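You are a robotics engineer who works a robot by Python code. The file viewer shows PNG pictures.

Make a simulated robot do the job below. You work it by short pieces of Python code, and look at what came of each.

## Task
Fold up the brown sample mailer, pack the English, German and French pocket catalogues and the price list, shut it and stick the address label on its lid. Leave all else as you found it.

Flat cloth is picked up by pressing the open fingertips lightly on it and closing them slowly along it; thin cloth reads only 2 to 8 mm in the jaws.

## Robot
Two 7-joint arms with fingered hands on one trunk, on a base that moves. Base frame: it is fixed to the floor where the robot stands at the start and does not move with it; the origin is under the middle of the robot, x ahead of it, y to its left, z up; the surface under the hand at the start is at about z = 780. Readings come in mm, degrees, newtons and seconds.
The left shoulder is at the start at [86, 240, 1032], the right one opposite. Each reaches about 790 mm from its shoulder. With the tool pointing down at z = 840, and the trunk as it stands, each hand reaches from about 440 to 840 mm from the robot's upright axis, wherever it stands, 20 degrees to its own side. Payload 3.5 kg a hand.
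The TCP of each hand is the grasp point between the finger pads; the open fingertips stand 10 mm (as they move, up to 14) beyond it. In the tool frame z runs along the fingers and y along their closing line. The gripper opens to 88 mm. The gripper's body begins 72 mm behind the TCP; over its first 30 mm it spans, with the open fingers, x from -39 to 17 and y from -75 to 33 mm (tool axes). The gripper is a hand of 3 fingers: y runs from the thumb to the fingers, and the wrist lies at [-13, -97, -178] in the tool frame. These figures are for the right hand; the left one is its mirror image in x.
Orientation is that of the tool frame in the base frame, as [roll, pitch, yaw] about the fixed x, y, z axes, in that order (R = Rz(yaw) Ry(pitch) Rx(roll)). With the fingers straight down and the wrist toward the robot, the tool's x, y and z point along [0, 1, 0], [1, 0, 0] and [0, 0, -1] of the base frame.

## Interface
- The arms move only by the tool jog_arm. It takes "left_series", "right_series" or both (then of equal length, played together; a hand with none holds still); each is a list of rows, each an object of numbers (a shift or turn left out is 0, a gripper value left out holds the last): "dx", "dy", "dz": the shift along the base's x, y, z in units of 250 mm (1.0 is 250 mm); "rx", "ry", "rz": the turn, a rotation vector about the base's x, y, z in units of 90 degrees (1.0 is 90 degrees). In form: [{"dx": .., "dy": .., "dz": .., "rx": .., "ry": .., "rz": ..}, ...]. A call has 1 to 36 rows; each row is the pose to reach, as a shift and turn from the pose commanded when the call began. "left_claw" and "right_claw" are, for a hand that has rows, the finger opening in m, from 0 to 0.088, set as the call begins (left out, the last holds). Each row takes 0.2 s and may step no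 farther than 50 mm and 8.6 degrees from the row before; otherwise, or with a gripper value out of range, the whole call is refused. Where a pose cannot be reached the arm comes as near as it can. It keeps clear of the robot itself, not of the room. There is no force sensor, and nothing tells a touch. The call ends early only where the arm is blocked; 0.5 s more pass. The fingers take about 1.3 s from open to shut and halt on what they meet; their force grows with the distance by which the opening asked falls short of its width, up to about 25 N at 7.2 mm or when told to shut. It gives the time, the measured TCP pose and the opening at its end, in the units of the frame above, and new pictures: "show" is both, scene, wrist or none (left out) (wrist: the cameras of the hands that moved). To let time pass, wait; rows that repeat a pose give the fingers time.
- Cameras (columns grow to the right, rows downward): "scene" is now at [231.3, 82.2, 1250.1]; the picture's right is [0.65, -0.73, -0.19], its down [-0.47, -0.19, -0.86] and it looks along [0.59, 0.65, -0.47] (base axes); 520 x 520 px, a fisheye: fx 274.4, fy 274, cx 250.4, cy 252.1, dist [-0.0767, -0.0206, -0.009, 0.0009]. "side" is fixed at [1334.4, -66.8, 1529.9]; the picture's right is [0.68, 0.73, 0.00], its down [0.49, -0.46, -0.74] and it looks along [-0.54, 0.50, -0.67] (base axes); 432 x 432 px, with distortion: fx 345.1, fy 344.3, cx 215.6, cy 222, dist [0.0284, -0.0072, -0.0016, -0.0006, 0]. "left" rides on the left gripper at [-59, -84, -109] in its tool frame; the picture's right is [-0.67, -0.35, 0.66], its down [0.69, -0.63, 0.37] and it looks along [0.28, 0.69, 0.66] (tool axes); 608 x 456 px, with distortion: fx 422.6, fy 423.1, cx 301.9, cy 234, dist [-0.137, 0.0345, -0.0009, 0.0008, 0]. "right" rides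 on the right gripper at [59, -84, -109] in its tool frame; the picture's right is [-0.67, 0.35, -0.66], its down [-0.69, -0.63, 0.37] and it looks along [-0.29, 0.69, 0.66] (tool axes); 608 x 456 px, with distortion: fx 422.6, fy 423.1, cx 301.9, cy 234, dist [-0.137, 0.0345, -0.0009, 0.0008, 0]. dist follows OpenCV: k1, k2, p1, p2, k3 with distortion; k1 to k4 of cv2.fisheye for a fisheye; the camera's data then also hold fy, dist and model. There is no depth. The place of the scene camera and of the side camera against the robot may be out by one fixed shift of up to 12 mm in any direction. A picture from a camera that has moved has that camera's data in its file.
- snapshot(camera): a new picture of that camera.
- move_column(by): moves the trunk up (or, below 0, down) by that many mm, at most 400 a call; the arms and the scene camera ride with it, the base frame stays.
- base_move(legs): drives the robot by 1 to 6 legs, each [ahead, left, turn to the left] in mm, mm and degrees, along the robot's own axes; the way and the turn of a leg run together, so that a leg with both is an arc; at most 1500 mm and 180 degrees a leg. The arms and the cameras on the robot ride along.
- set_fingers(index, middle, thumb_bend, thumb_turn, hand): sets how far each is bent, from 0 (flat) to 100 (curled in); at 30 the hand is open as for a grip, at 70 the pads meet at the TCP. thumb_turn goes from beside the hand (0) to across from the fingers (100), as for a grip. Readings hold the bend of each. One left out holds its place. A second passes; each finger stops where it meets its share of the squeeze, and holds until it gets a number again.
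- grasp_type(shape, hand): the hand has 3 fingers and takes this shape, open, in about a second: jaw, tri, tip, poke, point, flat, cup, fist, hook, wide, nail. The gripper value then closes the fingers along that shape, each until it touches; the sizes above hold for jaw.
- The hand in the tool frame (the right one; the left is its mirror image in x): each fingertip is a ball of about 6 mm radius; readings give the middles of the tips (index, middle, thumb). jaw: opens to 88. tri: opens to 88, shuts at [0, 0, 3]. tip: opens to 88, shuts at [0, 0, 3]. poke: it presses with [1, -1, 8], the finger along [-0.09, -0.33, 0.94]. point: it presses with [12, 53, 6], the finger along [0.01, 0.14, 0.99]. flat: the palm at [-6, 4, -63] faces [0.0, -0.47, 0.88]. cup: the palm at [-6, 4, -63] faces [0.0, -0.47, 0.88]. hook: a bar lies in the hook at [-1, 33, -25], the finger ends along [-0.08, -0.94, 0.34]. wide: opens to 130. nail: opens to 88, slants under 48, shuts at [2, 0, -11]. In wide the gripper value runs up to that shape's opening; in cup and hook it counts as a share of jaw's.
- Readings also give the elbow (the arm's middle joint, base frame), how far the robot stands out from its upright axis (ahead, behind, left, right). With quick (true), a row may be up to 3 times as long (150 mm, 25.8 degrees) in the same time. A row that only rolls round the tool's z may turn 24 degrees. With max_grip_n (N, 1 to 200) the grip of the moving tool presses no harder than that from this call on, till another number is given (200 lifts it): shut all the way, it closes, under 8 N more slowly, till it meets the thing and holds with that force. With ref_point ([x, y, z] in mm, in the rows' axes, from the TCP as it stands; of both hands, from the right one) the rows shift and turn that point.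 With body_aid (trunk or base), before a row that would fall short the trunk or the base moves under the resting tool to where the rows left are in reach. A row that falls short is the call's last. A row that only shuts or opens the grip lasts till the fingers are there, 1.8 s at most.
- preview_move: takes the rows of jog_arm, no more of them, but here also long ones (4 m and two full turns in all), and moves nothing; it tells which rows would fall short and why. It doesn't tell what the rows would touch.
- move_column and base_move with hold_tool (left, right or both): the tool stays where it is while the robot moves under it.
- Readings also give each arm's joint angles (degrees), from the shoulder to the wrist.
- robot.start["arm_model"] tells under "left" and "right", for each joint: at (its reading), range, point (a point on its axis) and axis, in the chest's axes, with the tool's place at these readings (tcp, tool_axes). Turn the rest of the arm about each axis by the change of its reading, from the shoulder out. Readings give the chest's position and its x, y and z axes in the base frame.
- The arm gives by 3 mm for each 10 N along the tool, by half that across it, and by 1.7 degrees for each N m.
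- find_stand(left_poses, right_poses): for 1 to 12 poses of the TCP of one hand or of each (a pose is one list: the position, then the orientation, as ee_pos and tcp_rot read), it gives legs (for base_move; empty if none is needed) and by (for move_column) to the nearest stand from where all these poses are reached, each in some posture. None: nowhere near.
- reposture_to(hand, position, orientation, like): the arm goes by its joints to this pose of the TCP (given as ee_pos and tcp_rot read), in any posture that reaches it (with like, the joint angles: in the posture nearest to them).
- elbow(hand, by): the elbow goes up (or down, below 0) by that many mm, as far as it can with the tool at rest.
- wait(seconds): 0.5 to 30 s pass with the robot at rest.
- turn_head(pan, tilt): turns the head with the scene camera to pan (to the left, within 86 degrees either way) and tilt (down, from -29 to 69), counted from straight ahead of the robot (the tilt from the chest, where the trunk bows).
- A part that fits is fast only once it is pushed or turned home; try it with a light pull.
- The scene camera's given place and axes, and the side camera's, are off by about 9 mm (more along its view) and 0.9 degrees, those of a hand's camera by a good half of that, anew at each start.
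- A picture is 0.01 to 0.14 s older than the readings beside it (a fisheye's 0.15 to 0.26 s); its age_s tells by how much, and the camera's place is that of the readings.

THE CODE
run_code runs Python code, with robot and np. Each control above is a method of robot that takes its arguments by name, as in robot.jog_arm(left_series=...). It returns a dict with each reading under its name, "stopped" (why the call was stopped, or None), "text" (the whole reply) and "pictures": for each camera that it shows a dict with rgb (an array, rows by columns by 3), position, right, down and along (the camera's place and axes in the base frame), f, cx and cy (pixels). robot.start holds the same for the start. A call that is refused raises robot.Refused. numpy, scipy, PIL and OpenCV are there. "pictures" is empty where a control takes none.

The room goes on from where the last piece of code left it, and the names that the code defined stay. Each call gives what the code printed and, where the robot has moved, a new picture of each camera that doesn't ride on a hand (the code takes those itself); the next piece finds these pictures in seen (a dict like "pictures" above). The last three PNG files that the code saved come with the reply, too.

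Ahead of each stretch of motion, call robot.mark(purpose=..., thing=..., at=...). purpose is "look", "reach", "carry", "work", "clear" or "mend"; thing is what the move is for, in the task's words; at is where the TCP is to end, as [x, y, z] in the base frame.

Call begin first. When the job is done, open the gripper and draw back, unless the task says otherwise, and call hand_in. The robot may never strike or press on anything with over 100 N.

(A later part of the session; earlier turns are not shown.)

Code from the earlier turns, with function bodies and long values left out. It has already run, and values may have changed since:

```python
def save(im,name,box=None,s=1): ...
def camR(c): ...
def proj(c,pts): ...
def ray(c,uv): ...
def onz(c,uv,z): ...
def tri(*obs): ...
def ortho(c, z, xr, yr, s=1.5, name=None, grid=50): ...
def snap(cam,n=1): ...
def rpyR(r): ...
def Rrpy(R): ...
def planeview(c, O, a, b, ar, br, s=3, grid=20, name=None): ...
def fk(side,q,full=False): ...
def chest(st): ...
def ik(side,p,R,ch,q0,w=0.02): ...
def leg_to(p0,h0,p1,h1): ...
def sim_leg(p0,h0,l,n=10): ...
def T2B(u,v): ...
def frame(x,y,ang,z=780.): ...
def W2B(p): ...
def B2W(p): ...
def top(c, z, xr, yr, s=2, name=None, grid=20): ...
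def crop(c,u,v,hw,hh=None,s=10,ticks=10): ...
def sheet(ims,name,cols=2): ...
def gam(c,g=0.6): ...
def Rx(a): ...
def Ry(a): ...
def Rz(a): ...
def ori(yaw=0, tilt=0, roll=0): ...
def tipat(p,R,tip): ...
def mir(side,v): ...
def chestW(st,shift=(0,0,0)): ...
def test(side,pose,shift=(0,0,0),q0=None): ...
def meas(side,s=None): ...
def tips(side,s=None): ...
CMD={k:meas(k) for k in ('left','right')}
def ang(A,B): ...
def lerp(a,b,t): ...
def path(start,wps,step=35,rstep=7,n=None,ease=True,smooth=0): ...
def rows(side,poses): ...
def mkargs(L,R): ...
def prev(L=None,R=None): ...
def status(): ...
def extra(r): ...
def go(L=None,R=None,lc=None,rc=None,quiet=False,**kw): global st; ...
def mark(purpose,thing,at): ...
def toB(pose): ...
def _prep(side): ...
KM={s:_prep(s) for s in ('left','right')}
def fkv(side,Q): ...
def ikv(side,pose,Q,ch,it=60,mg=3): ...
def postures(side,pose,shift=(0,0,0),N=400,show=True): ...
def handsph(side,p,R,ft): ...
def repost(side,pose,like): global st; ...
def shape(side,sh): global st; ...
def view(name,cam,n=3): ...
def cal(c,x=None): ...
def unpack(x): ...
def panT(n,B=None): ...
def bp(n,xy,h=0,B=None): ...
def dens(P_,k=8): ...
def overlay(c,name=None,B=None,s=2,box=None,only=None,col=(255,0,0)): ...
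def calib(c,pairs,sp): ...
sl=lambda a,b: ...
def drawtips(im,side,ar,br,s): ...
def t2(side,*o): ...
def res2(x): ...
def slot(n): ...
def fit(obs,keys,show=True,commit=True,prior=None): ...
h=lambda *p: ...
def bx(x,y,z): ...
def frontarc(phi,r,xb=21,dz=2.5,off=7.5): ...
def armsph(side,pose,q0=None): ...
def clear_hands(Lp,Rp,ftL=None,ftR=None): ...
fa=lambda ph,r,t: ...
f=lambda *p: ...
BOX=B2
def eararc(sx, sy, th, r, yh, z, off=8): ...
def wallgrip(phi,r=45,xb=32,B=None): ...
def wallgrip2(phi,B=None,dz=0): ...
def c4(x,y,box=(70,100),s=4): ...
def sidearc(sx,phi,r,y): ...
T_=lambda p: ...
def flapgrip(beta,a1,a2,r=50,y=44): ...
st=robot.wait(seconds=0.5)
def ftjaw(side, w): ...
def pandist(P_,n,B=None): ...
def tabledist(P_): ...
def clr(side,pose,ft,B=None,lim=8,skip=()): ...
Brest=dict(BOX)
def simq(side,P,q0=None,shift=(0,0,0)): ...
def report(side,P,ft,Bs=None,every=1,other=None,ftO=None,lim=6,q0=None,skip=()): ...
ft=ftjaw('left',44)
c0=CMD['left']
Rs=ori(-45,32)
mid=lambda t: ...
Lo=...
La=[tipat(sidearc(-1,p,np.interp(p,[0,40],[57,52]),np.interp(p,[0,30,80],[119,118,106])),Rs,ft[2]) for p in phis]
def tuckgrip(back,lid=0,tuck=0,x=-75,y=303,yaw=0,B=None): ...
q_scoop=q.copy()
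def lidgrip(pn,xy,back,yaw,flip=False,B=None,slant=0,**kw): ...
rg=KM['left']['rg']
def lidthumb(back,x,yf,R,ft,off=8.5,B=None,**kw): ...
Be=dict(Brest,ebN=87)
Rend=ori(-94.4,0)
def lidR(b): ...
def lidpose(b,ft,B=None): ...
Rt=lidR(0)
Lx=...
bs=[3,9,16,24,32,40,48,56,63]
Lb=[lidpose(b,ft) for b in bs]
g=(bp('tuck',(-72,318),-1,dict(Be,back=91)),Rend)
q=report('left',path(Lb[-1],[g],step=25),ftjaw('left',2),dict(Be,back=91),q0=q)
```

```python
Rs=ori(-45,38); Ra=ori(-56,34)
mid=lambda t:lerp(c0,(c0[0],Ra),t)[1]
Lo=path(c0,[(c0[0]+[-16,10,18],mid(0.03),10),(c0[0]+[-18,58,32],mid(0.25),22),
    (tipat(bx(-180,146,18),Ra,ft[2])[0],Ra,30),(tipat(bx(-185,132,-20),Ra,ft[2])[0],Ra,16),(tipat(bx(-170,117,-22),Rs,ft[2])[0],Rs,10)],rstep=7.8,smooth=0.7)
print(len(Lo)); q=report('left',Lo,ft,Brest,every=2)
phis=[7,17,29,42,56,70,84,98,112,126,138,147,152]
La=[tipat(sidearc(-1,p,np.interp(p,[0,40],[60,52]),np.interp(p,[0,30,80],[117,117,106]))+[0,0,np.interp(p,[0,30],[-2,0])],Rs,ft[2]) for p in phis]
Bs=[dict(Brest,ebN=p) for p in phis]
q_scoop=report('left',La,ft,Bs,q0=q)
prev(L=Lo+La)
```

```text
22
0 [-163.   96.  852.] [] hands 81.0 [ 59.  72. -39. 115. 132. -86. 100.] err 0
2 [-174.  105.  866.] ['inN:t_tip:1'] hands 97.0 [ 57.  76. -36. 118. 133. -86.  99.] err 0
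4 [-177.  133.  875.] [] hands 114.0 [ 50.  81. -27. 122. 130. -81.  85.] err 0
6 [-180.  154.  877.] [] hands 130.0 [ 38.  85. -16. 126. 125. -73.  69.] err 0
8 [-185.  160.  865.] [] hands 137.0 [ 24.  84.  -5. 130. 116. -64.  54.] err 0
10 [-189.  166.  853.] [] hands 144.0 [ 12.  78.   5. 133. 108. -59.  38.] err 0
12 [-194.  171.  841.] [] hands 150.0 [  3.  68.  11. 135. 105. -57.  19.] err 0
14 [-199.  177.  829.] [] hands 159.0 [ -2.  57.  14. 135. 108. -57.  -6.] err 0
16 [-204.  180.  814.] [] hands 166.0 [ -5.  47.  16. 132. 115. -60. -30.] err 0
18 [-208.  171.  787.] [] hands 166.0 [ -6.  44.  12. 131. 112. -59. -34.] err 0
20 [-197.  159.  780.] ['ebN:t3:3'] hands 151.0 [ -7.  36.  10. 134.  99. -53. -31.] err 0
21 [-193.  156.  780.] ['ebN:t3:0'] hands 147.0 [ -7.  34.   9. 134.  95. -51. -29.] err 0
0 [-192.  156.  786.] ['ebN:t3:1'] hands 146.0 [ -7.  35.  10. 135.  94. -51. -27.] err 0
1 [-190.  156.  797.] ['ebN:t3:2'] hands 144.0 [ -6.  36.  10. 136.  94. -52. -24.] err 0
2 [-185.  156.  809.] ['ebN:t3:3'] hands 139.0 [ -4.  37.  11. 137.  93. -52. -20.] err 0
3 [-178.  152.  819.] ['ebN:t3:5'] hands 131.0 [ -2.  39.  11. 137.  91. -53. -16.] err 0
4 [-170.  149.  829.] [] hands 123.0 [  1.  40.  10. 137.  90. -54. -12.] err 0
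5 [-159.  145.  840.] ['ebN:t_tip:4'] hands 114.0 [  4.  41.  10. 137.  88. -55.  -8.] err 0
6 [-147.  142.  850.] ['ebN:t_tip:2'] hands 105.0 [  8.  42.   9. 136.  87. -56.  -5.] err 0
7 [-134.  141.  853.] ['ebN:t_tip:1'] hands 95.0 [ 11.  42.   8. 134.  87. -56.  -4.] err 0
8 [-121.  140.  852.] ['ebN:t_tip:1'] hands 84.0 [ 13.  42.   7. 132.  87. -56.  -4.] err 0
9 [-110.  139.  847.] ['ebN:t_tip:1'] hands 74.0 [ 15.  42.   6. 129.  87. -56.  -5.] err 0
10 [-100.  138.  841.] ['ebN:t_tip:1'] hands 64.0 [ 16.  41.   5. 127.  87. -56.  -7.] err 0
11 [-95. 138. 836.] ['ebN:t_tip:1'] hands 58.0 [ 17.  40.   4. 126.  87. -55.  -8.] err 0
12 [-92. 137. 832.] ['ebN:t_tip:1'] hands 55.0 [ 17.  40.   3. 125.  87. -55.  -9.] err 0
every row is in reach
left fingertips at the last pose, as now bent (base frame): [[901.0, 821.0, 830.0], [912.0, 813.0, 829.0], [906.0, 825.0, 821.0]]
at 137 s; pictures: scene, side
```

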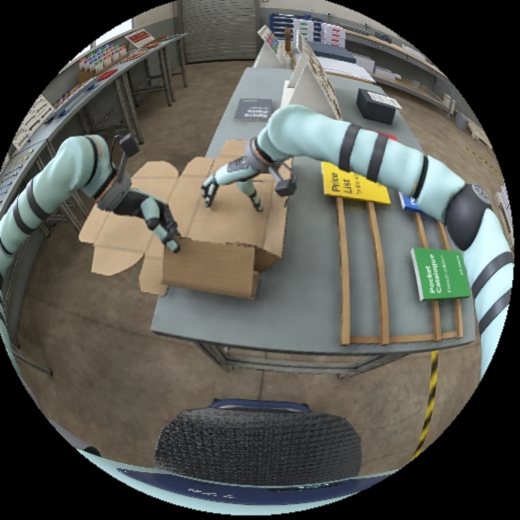

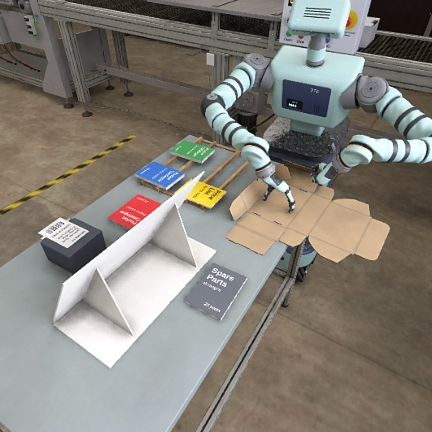

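```python
mark('reach','near back ear of the mailer',Lo[-1][0])
go(L=Lo,lc=44)
BOX.update(outN=44,spN=24,inN=24,efN=94)
l1=view('l1','left'); s1=view('s1','scene'); d1=view('d1','side')
overlay(l1,'o1.png',s=2); overlay(s1,'o2.png',s=4,box=(70,100,370,380)); overlay(d1,'o3.png',s=6,box=(210,110,400,270))
```

```text
>> left joints allow a turn about the tool's z of: [200.0, -30.0]
left tcp [-195.5  154.3  781.8] off [-2.3 -2.   1.9] ang 0.3 w 44.8 q [ -7.  30.  11. 136.  95. -56. -28.] elbow [-589.  337.  780.]
    tips [[-182.4, 134.6, 796.6], [-172.4, 144.2, 796.8], [-210.9, 169.0, 762.6]] tool [[-4.6, 27.4, 2.8], [9.3, 27.7, 2.8], [-0.6, -28.6, 1.9]] [50.0, 50.0, 50.0, 100.0]
right tcp [-23.   36.1 791.5] off [-2.   0.1  5.3] ang 1.2 w 82.3 q [ 94.  28. -72.  71. 115. -60. -13.] elbow [-177. -303.  994.]
    tips [[-23.9, 84.9, 790.6], [-10.0, 85.3, 790.0], [-27.1, -13.8, 789.5]] tool [[5.0, 48.5, 1.9], [-8.8, 50.1, 2.6], [-0.2, -50.1, 1.0]] [30.0, 30.0, 35.0, 97.0]
at 142 s; pictures: scene, side, o1.png, o2.png, o3.png
```

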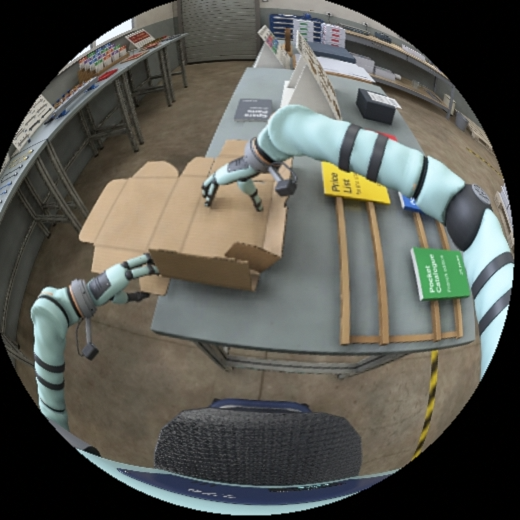

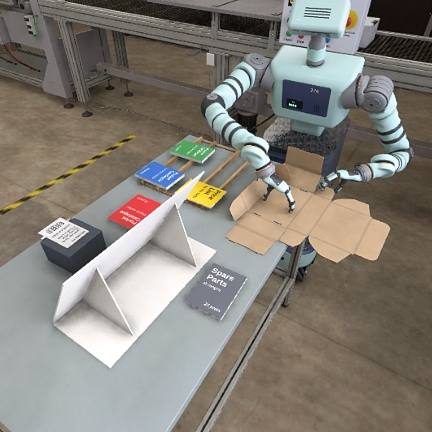

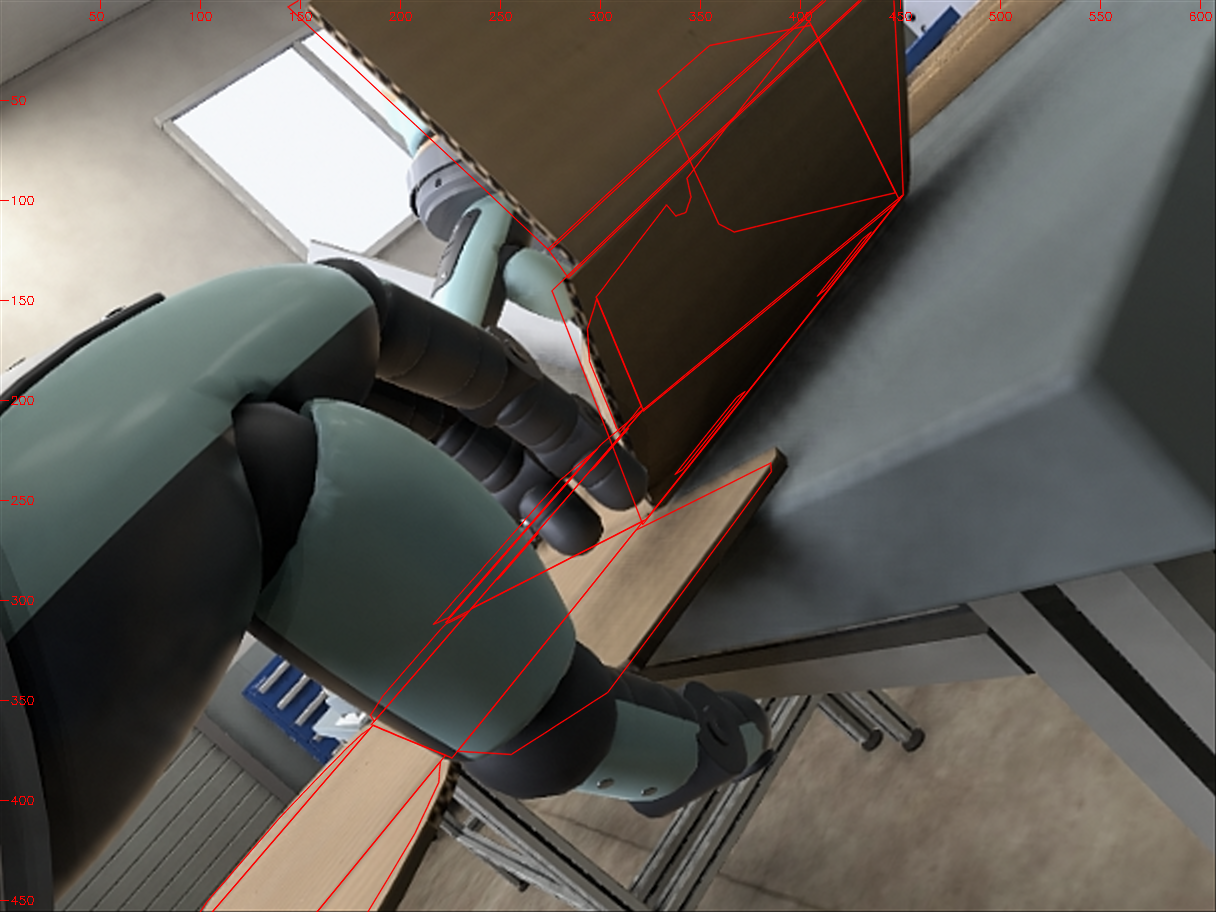

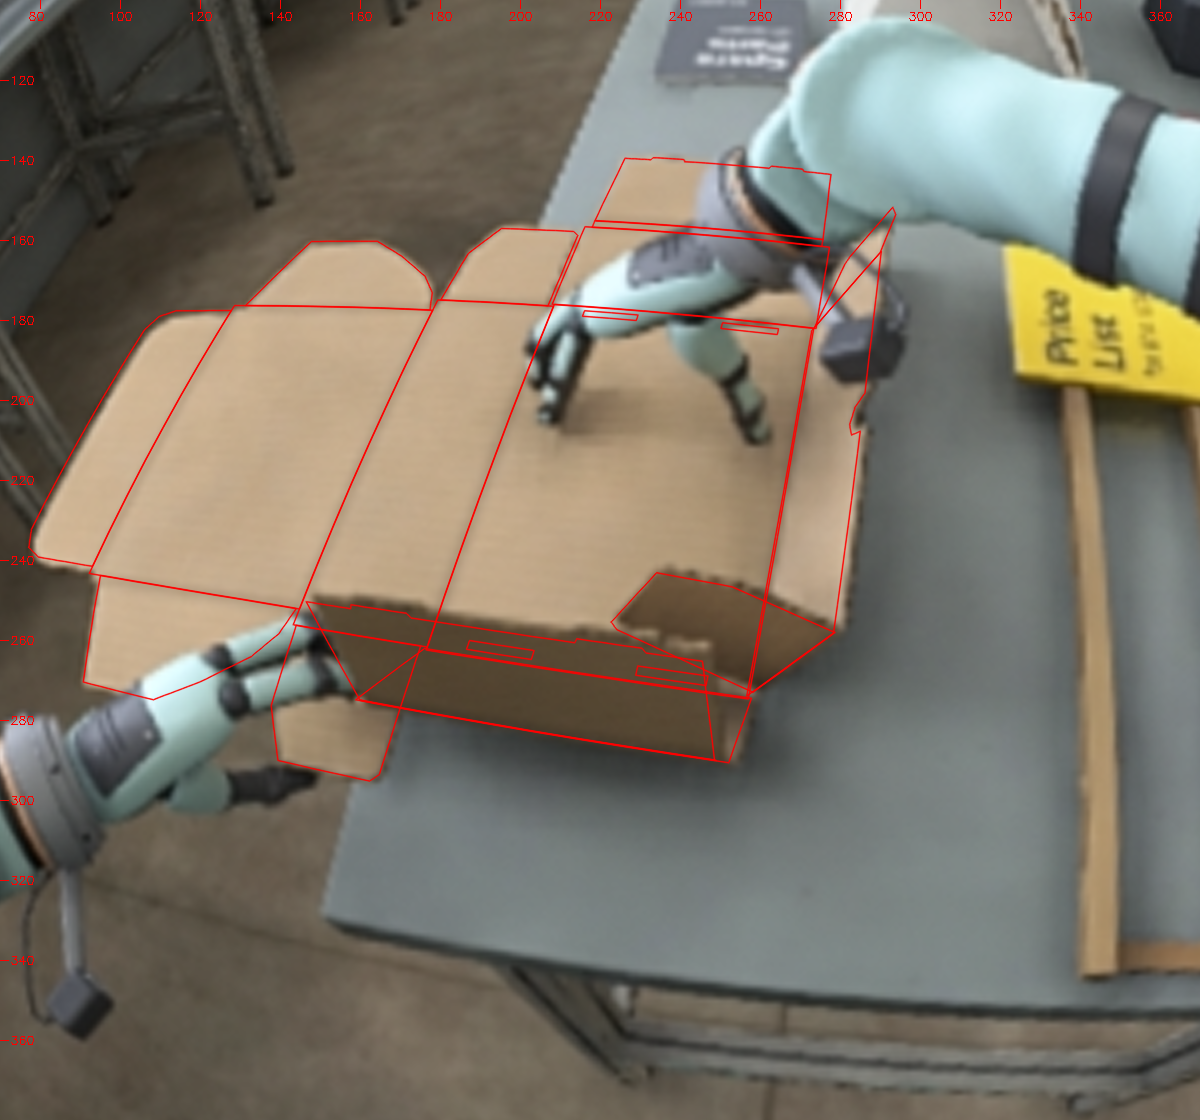

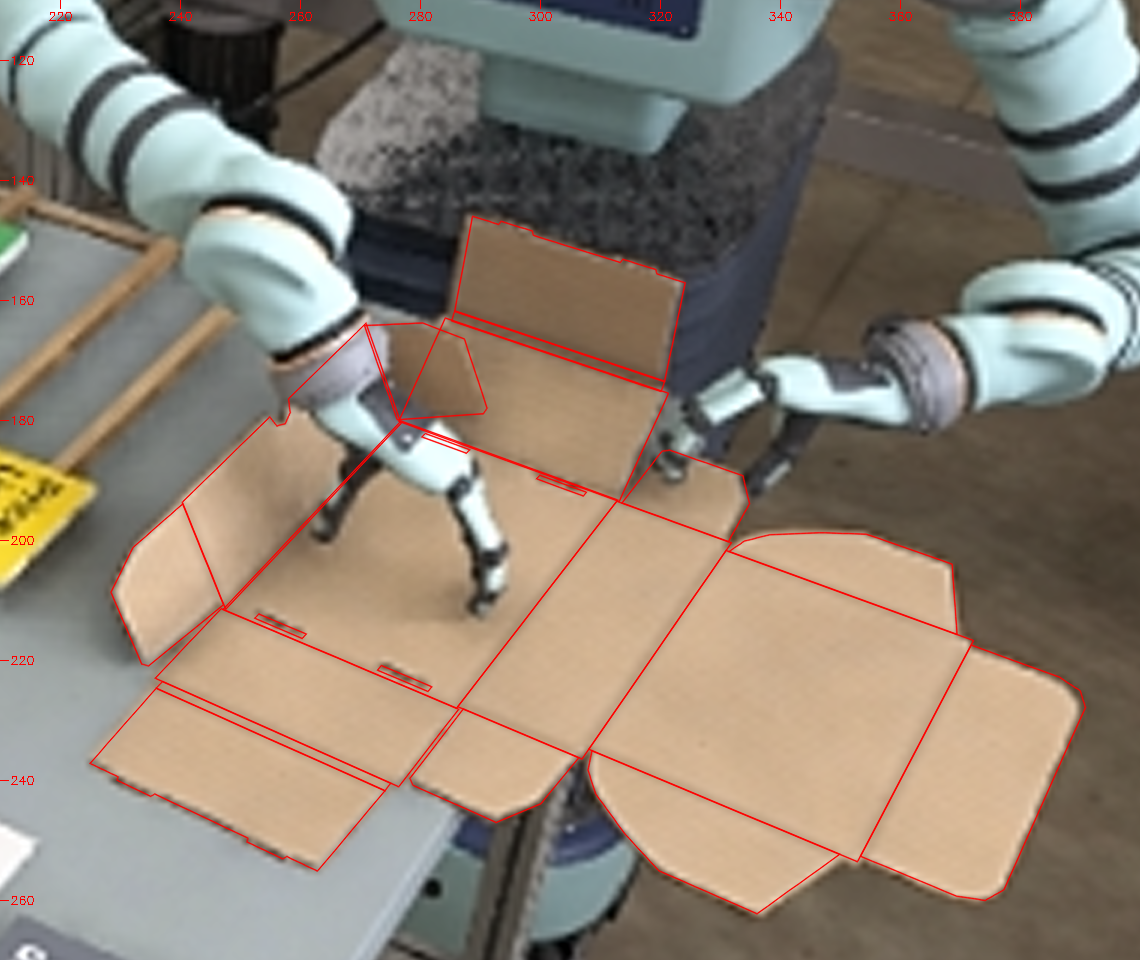

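```python
La2=[(p+[3.5,1.5,-1.5],R) for p,R in La]
mark('work','near back ear of the mailer',La2[-1][0])
go(L=La2)
BOX.update(ebN=152)
l1=view('l1','left'); s1=view('s1','scene'); d1=view('d1','side')
overlay(l1,'o1.png',s=2); overlay(s1,'o2.png',s=4,box=(70,100,370,380)); overlay(d1,'o3.png',s=6,box=(210,110,400,270))
```

```text
>> left joints allow a turn about the tool's z of: [240.0, -90.0]
left tcp [-90.6 136.  832.3] off [-2.4 -2.8  1.8] ang 0.4 w 43.1 q [ 17.  36.   5. 125.  87. -59.  -9.] elbow [-459.  357.  785.]
    tips [[-77.5, 116.3, 847.1], [-67.4, 125.9, 847.3], [-104.8, 150.8, 812.9]] tool [[-4.6, 27.4, 2.8], [9.3, 27.7, 2.8], [0.3, -28.1, 2.5]] [50.0, 50.0, 52.0, 100.0]
right tcp [-23.1  36.4 791.8] off [-2.1  0.4  5.6] ang 1.2 w 88.3 q [ 94.  28. -72.  71. 115. -59. -13.] elbow [-178. -308.  993.]
    tips [[-23.9, 85.2, 790.9], [-9.3, 85.0, 788.2], [-27.1, -13.5, 789.8]] tool [[5.0, 48.5, 1.9], [-9.5, 49.5, 4.7], [-0.2, -50.1, 1.0]] [30.0, 30.0, 30.0, 97.0]
at 145 s; pictures: scene, side, o1.png, o2.png, o3.png
```

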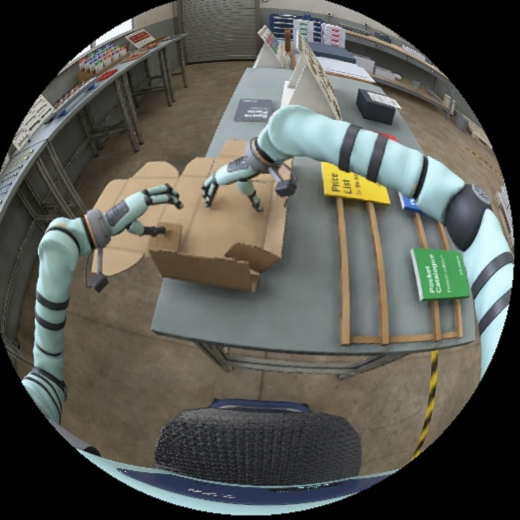

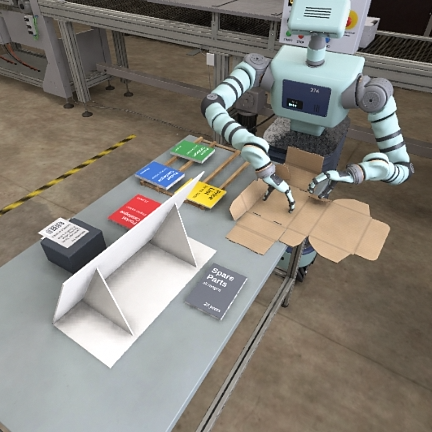

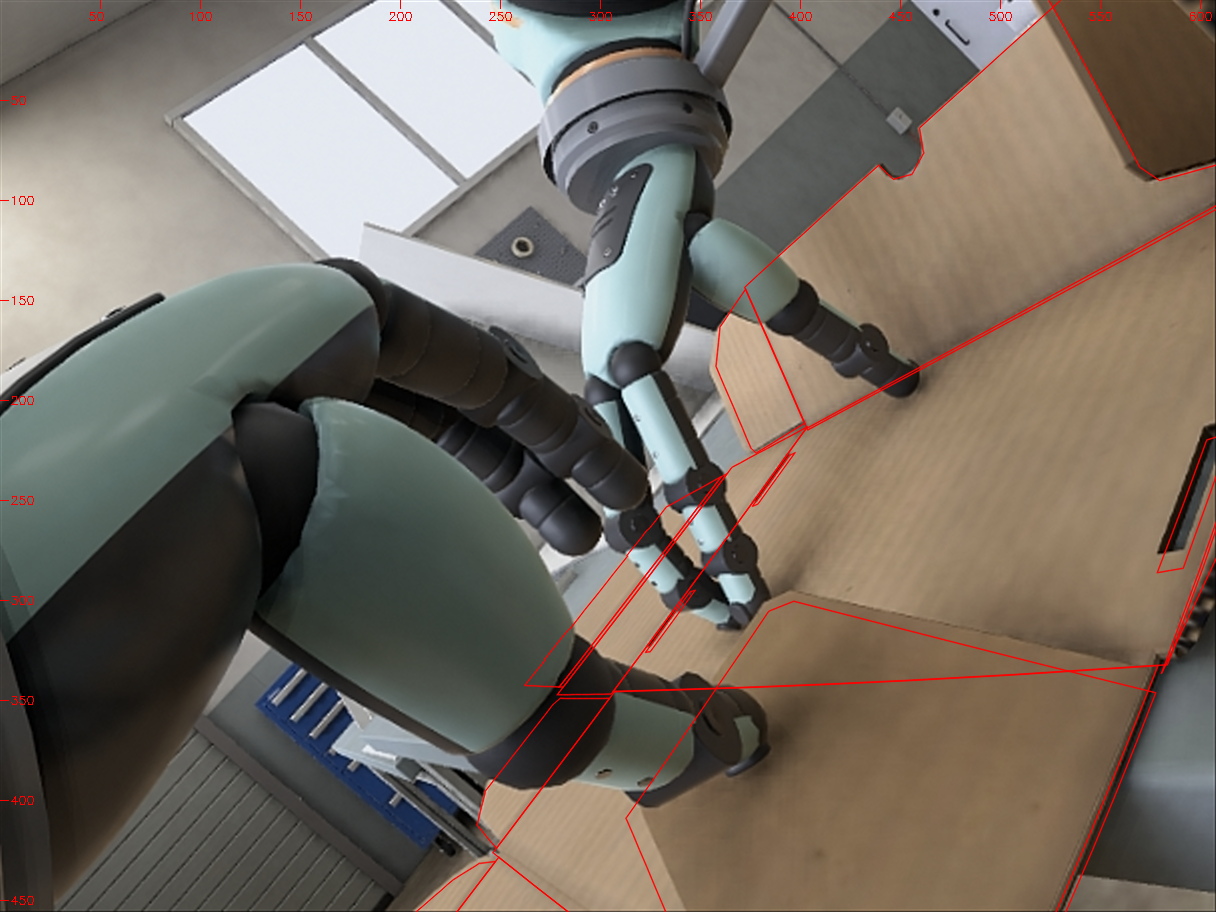

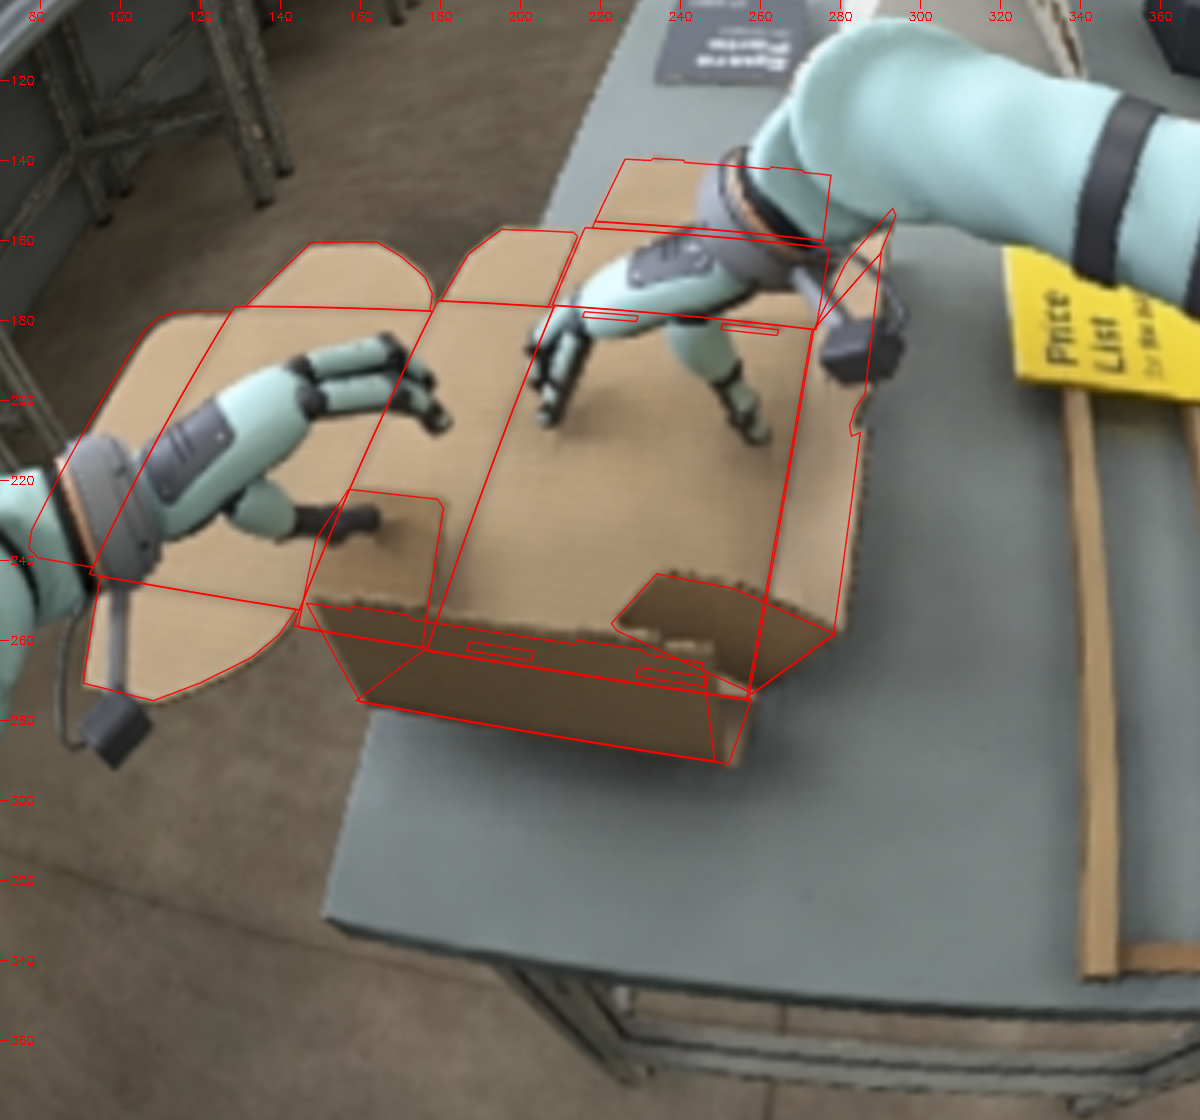

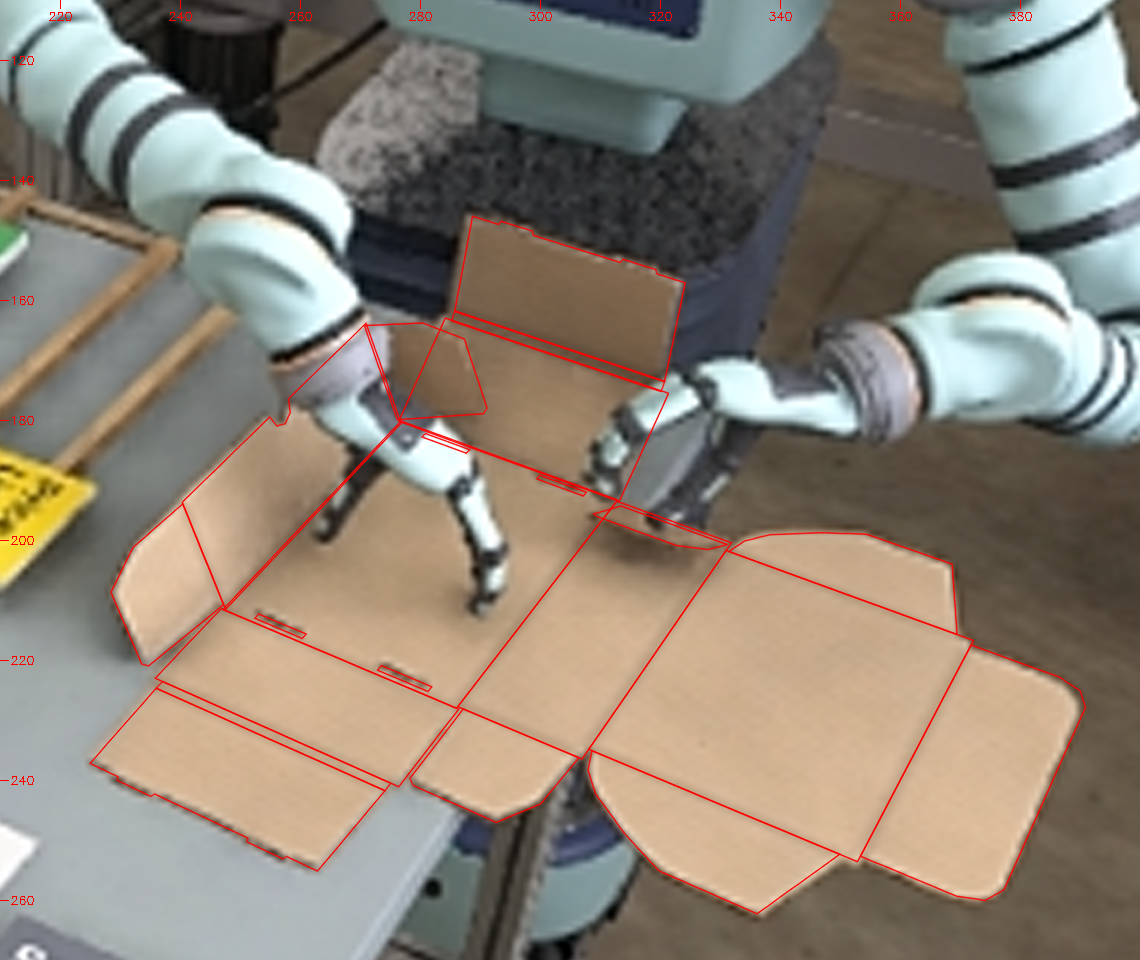

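```python
OL=np.array([2.3,2.3,-1.8])
ft=ftjaw('left',44); ft[2]=[0,-28.3,2.3]
Be=dict(BOX,ebN=87)
Rt=lidR(0)
Lx=path(CMD['left'],[(tipat(sidearc(-1,116,52,120),Rs,ft[2])[0]+OL,Rs,14),(tipat(bx(-92,160,54),Rs,ft[2])[0]+OL,Rs,25),
     (tipat(bx(-108,325,20),Rt,ft[2])[0]+OL,Rt,42),(tipat(bx(-104,352,-26),Rt,ft[2])[0]+OL,Rt,22),(tipat(bx(-81,326,-29),Rt,ft[2])[0]+OL,Rt,14)],smooth=0.7)
q=report('left',Lx,ft,Be,every=2)
r=robot.preview_move(**mkargs(Lx,None)); print(r['text'][:200])
if r['text'].startswith('every'):
    mark('reach','lid of the mailer',Lx[-1][0]); go(L=Lx)
    BOX.update(ebN=87)
    l1=view('l1','left'); s1=view('s1','scene'); d1=view('d1','side')
    overlay(l1,'o1.png',s=2); overlay(s1,'o2.png',s=4,box=(20,100,320,380)); overlay(d1,'o3.png',s=6,box=(230,110,420,280))
```

```text
0 [-93. 142. 834.] ['ebN:t1:4'] hands 59.0 [ 17.  37.   6. 125.  88. -59. -10.] err 0
2 [-111.  156.  847.] ['ebN:t3:3'] hands 85.0 [ 14.  39.  10. 128.  92. -60.  -9.] err 0
4 [-111.  199.  852.] [] hands 117.0 [ 11.  43.  16. 124. 103. -60. -16.] err 0
6 [-113.  273.  839.] [] hands 179.0 [  9.  46.  23. 108. 129. -71. -37.] err 0
8 [-116.  348.  823.] [] hands 247.0 [ 12.  49.  26.  88. 149. -88. -47.] err 0
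10 [-113.  378.  791.] [] hands 273.0 [ 15.  49.  24.  76. 153. -96. -52.] err 0
12 [-102.  375.  775.] ['tuck:m_tip:4'] hands 267.0 [ 18.  48.  23.  72. 152. -97. -54.] err 0
14 [-90. 359. 773.] ['tuck:m_tip:2'] hands 249.0 [ 20.  47.  21.  74. 149. -94. -54.] err 0
every row is in reach
left fingertips at the last pose, as now bent (base frame): [[1096.0, 862.0, 792.0], [1107.0, 853.0, 792.0], [1125.0, 890.0, 753.0]]
  >> left joints allow a turn about the tool's z of: [40.0, -60.0]
left tcp [-91.2 356.6 773.2] off [-0.9 -2.8  0.3] ang 0.4 w 44.3 q [ 19.  46.  23.  76. 148. -94. -53.] elbow [-451.  403.  824.]
    tips [[-82.9, 336.1, 790.3], [-71.3, 343.7, 790.5], [-101.5, 372.3, 750.2]] tool [[-4.6, 27.4, 2.8], [9.3, 27.7, 2.8], [0.4, -29.5, 3.3]] [50.0, 50.0, 49.0, 100.0]
right tcp [-22.9  36.4 791.4] off [-1.9  0.4  5.2] ang 1.1 w 82.2 q [ 94.  28. -72.  72. 115. -59. -13.] elbow [-178. -308.  993.]
    tips [[-23.7, 85.2, 790.4], [-9.0, 86.0, 790.3], [-26.9, -13.5, 789.4]] tool [[5.0, 48.5, 1.9], [-9.6, 50.6, 2.1], [-0.2, -50.1, 1.0]] [30.0, 30.0, 35.0, 97.0]
at 149 s; pictures: scene, side, o1.png, o2.png, o3.png
```

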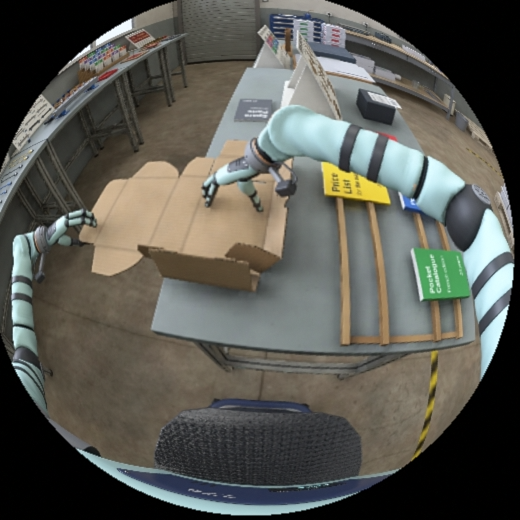

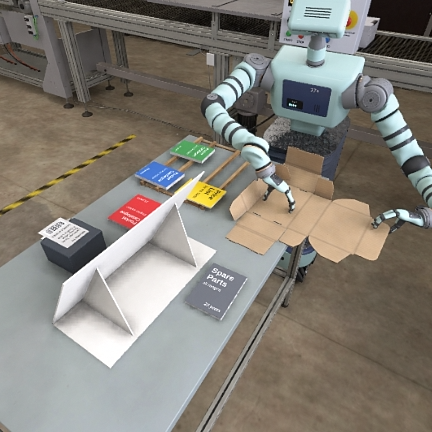

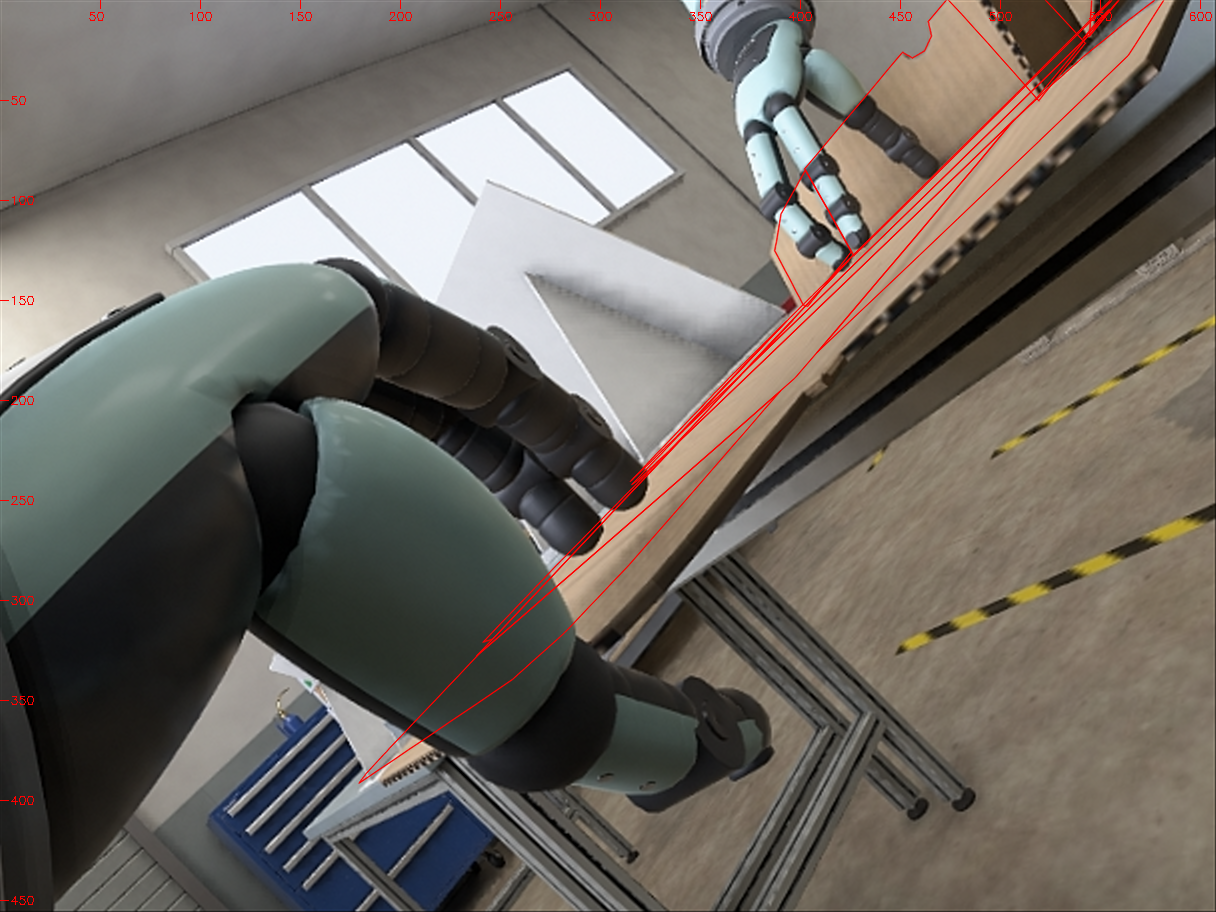

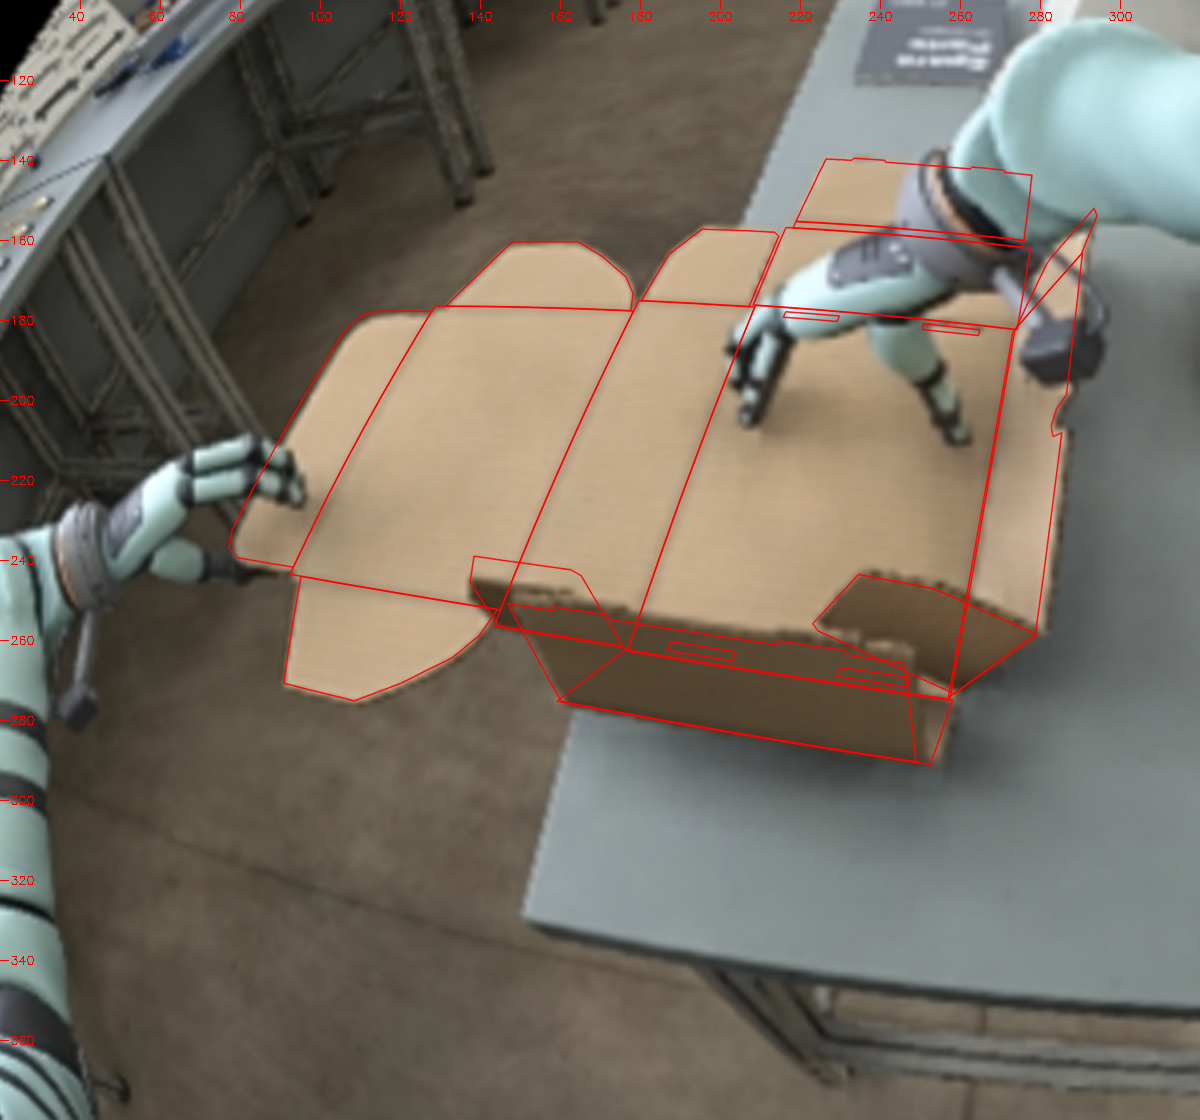

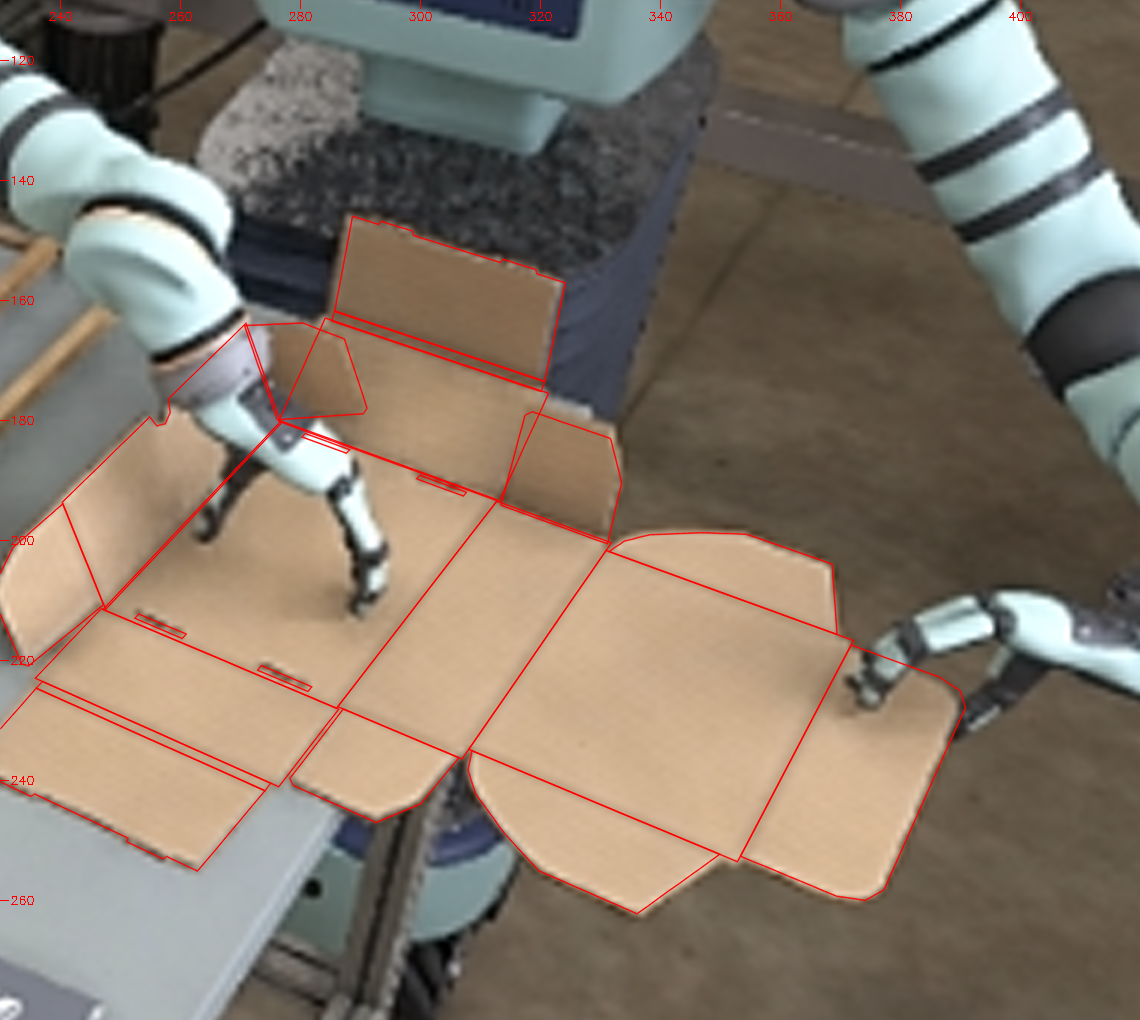

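```python
fit([(s1,('ebN',(-174.7,124)),(20+472/4,100+577/4))],['ebN'])
OL=np.array([1.2,2.6,-1.0])
bs=[2,7,14,22,30,38,46,54,61,66]
Lb=[(lambda p:(p[0]+OL,p[1]))(lidpose(b,ft)) for b in bs]
r=robot.preview_move(**mkargs(Lb,None)); print(r['text'][:200])
if r['text'].startswith('every'):
    mark('work','back wall of the mailer',Lb[-1][0]); go(L=Lb)
    BOX.update(back=63,lid=4,tuck=1)
    l1=view('l1','left'); s1=view('s1','scene'); d1=view('d1','side')
    overlay(l1,'o1.png',s=2); overlay(s1,'o2.png',s=4,box=(20,60,320,340)); overlay(d1,'o3.png',s=6,box=(220,90,410,270))
```

```text
{'ebN': 79.3} resid [[-1.3, -0.4]]
every row is in reach
left fingertips at the last pose, as now bent (base frame): [[934.0, 838.0, 1023.0], [939.0, 825.0, 1023.0], [985.0, 854.0, 1005.0]]
  >> left joints allow a turn about the tool's z of: [10.0, -150.0]
left tcp [-105.3  202.9 1017. ] off [-1.5 -0.7  1.9] ang 0.1 w 43.8 q [  59.   72.   -6.   97.  159. -105.  -10.] elbow [-332.  438.  998.]
    tips [[-107.4, 175.8, 1023.0], [-93.5, 176.8, 1023.1], [-107.5, 228.9, 1006.7]] tool [[-4.6, 27.4, 2.8], [9.3, 27.7, 2.8], [0.2, -28.0, 1.5]] [50.0, 50.0, 50.0, 100.0]
right tcp [-23.2  36.7 791.7] off [-2.2  0.7  5.5] ang 1.2 w 82.4 q [ 94.  28. -72.  72. 115. -59. -13.] elbow [-178. -308.  993.]
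    tips [[-24.0, 85.5, 790.8], [-9.9, 85.6, 788.7], [-26.7, -14.5, 789.8]] tool [[5.0, 48.5, 1.9], [-9.1, 49.8, 4.1], [-0.9, -51.3, 0.8]] [30.0, 30.0, 35.0, 98.0]
at 151 s; pictures: scene, side, o1.png, o2.png, o3.png
```

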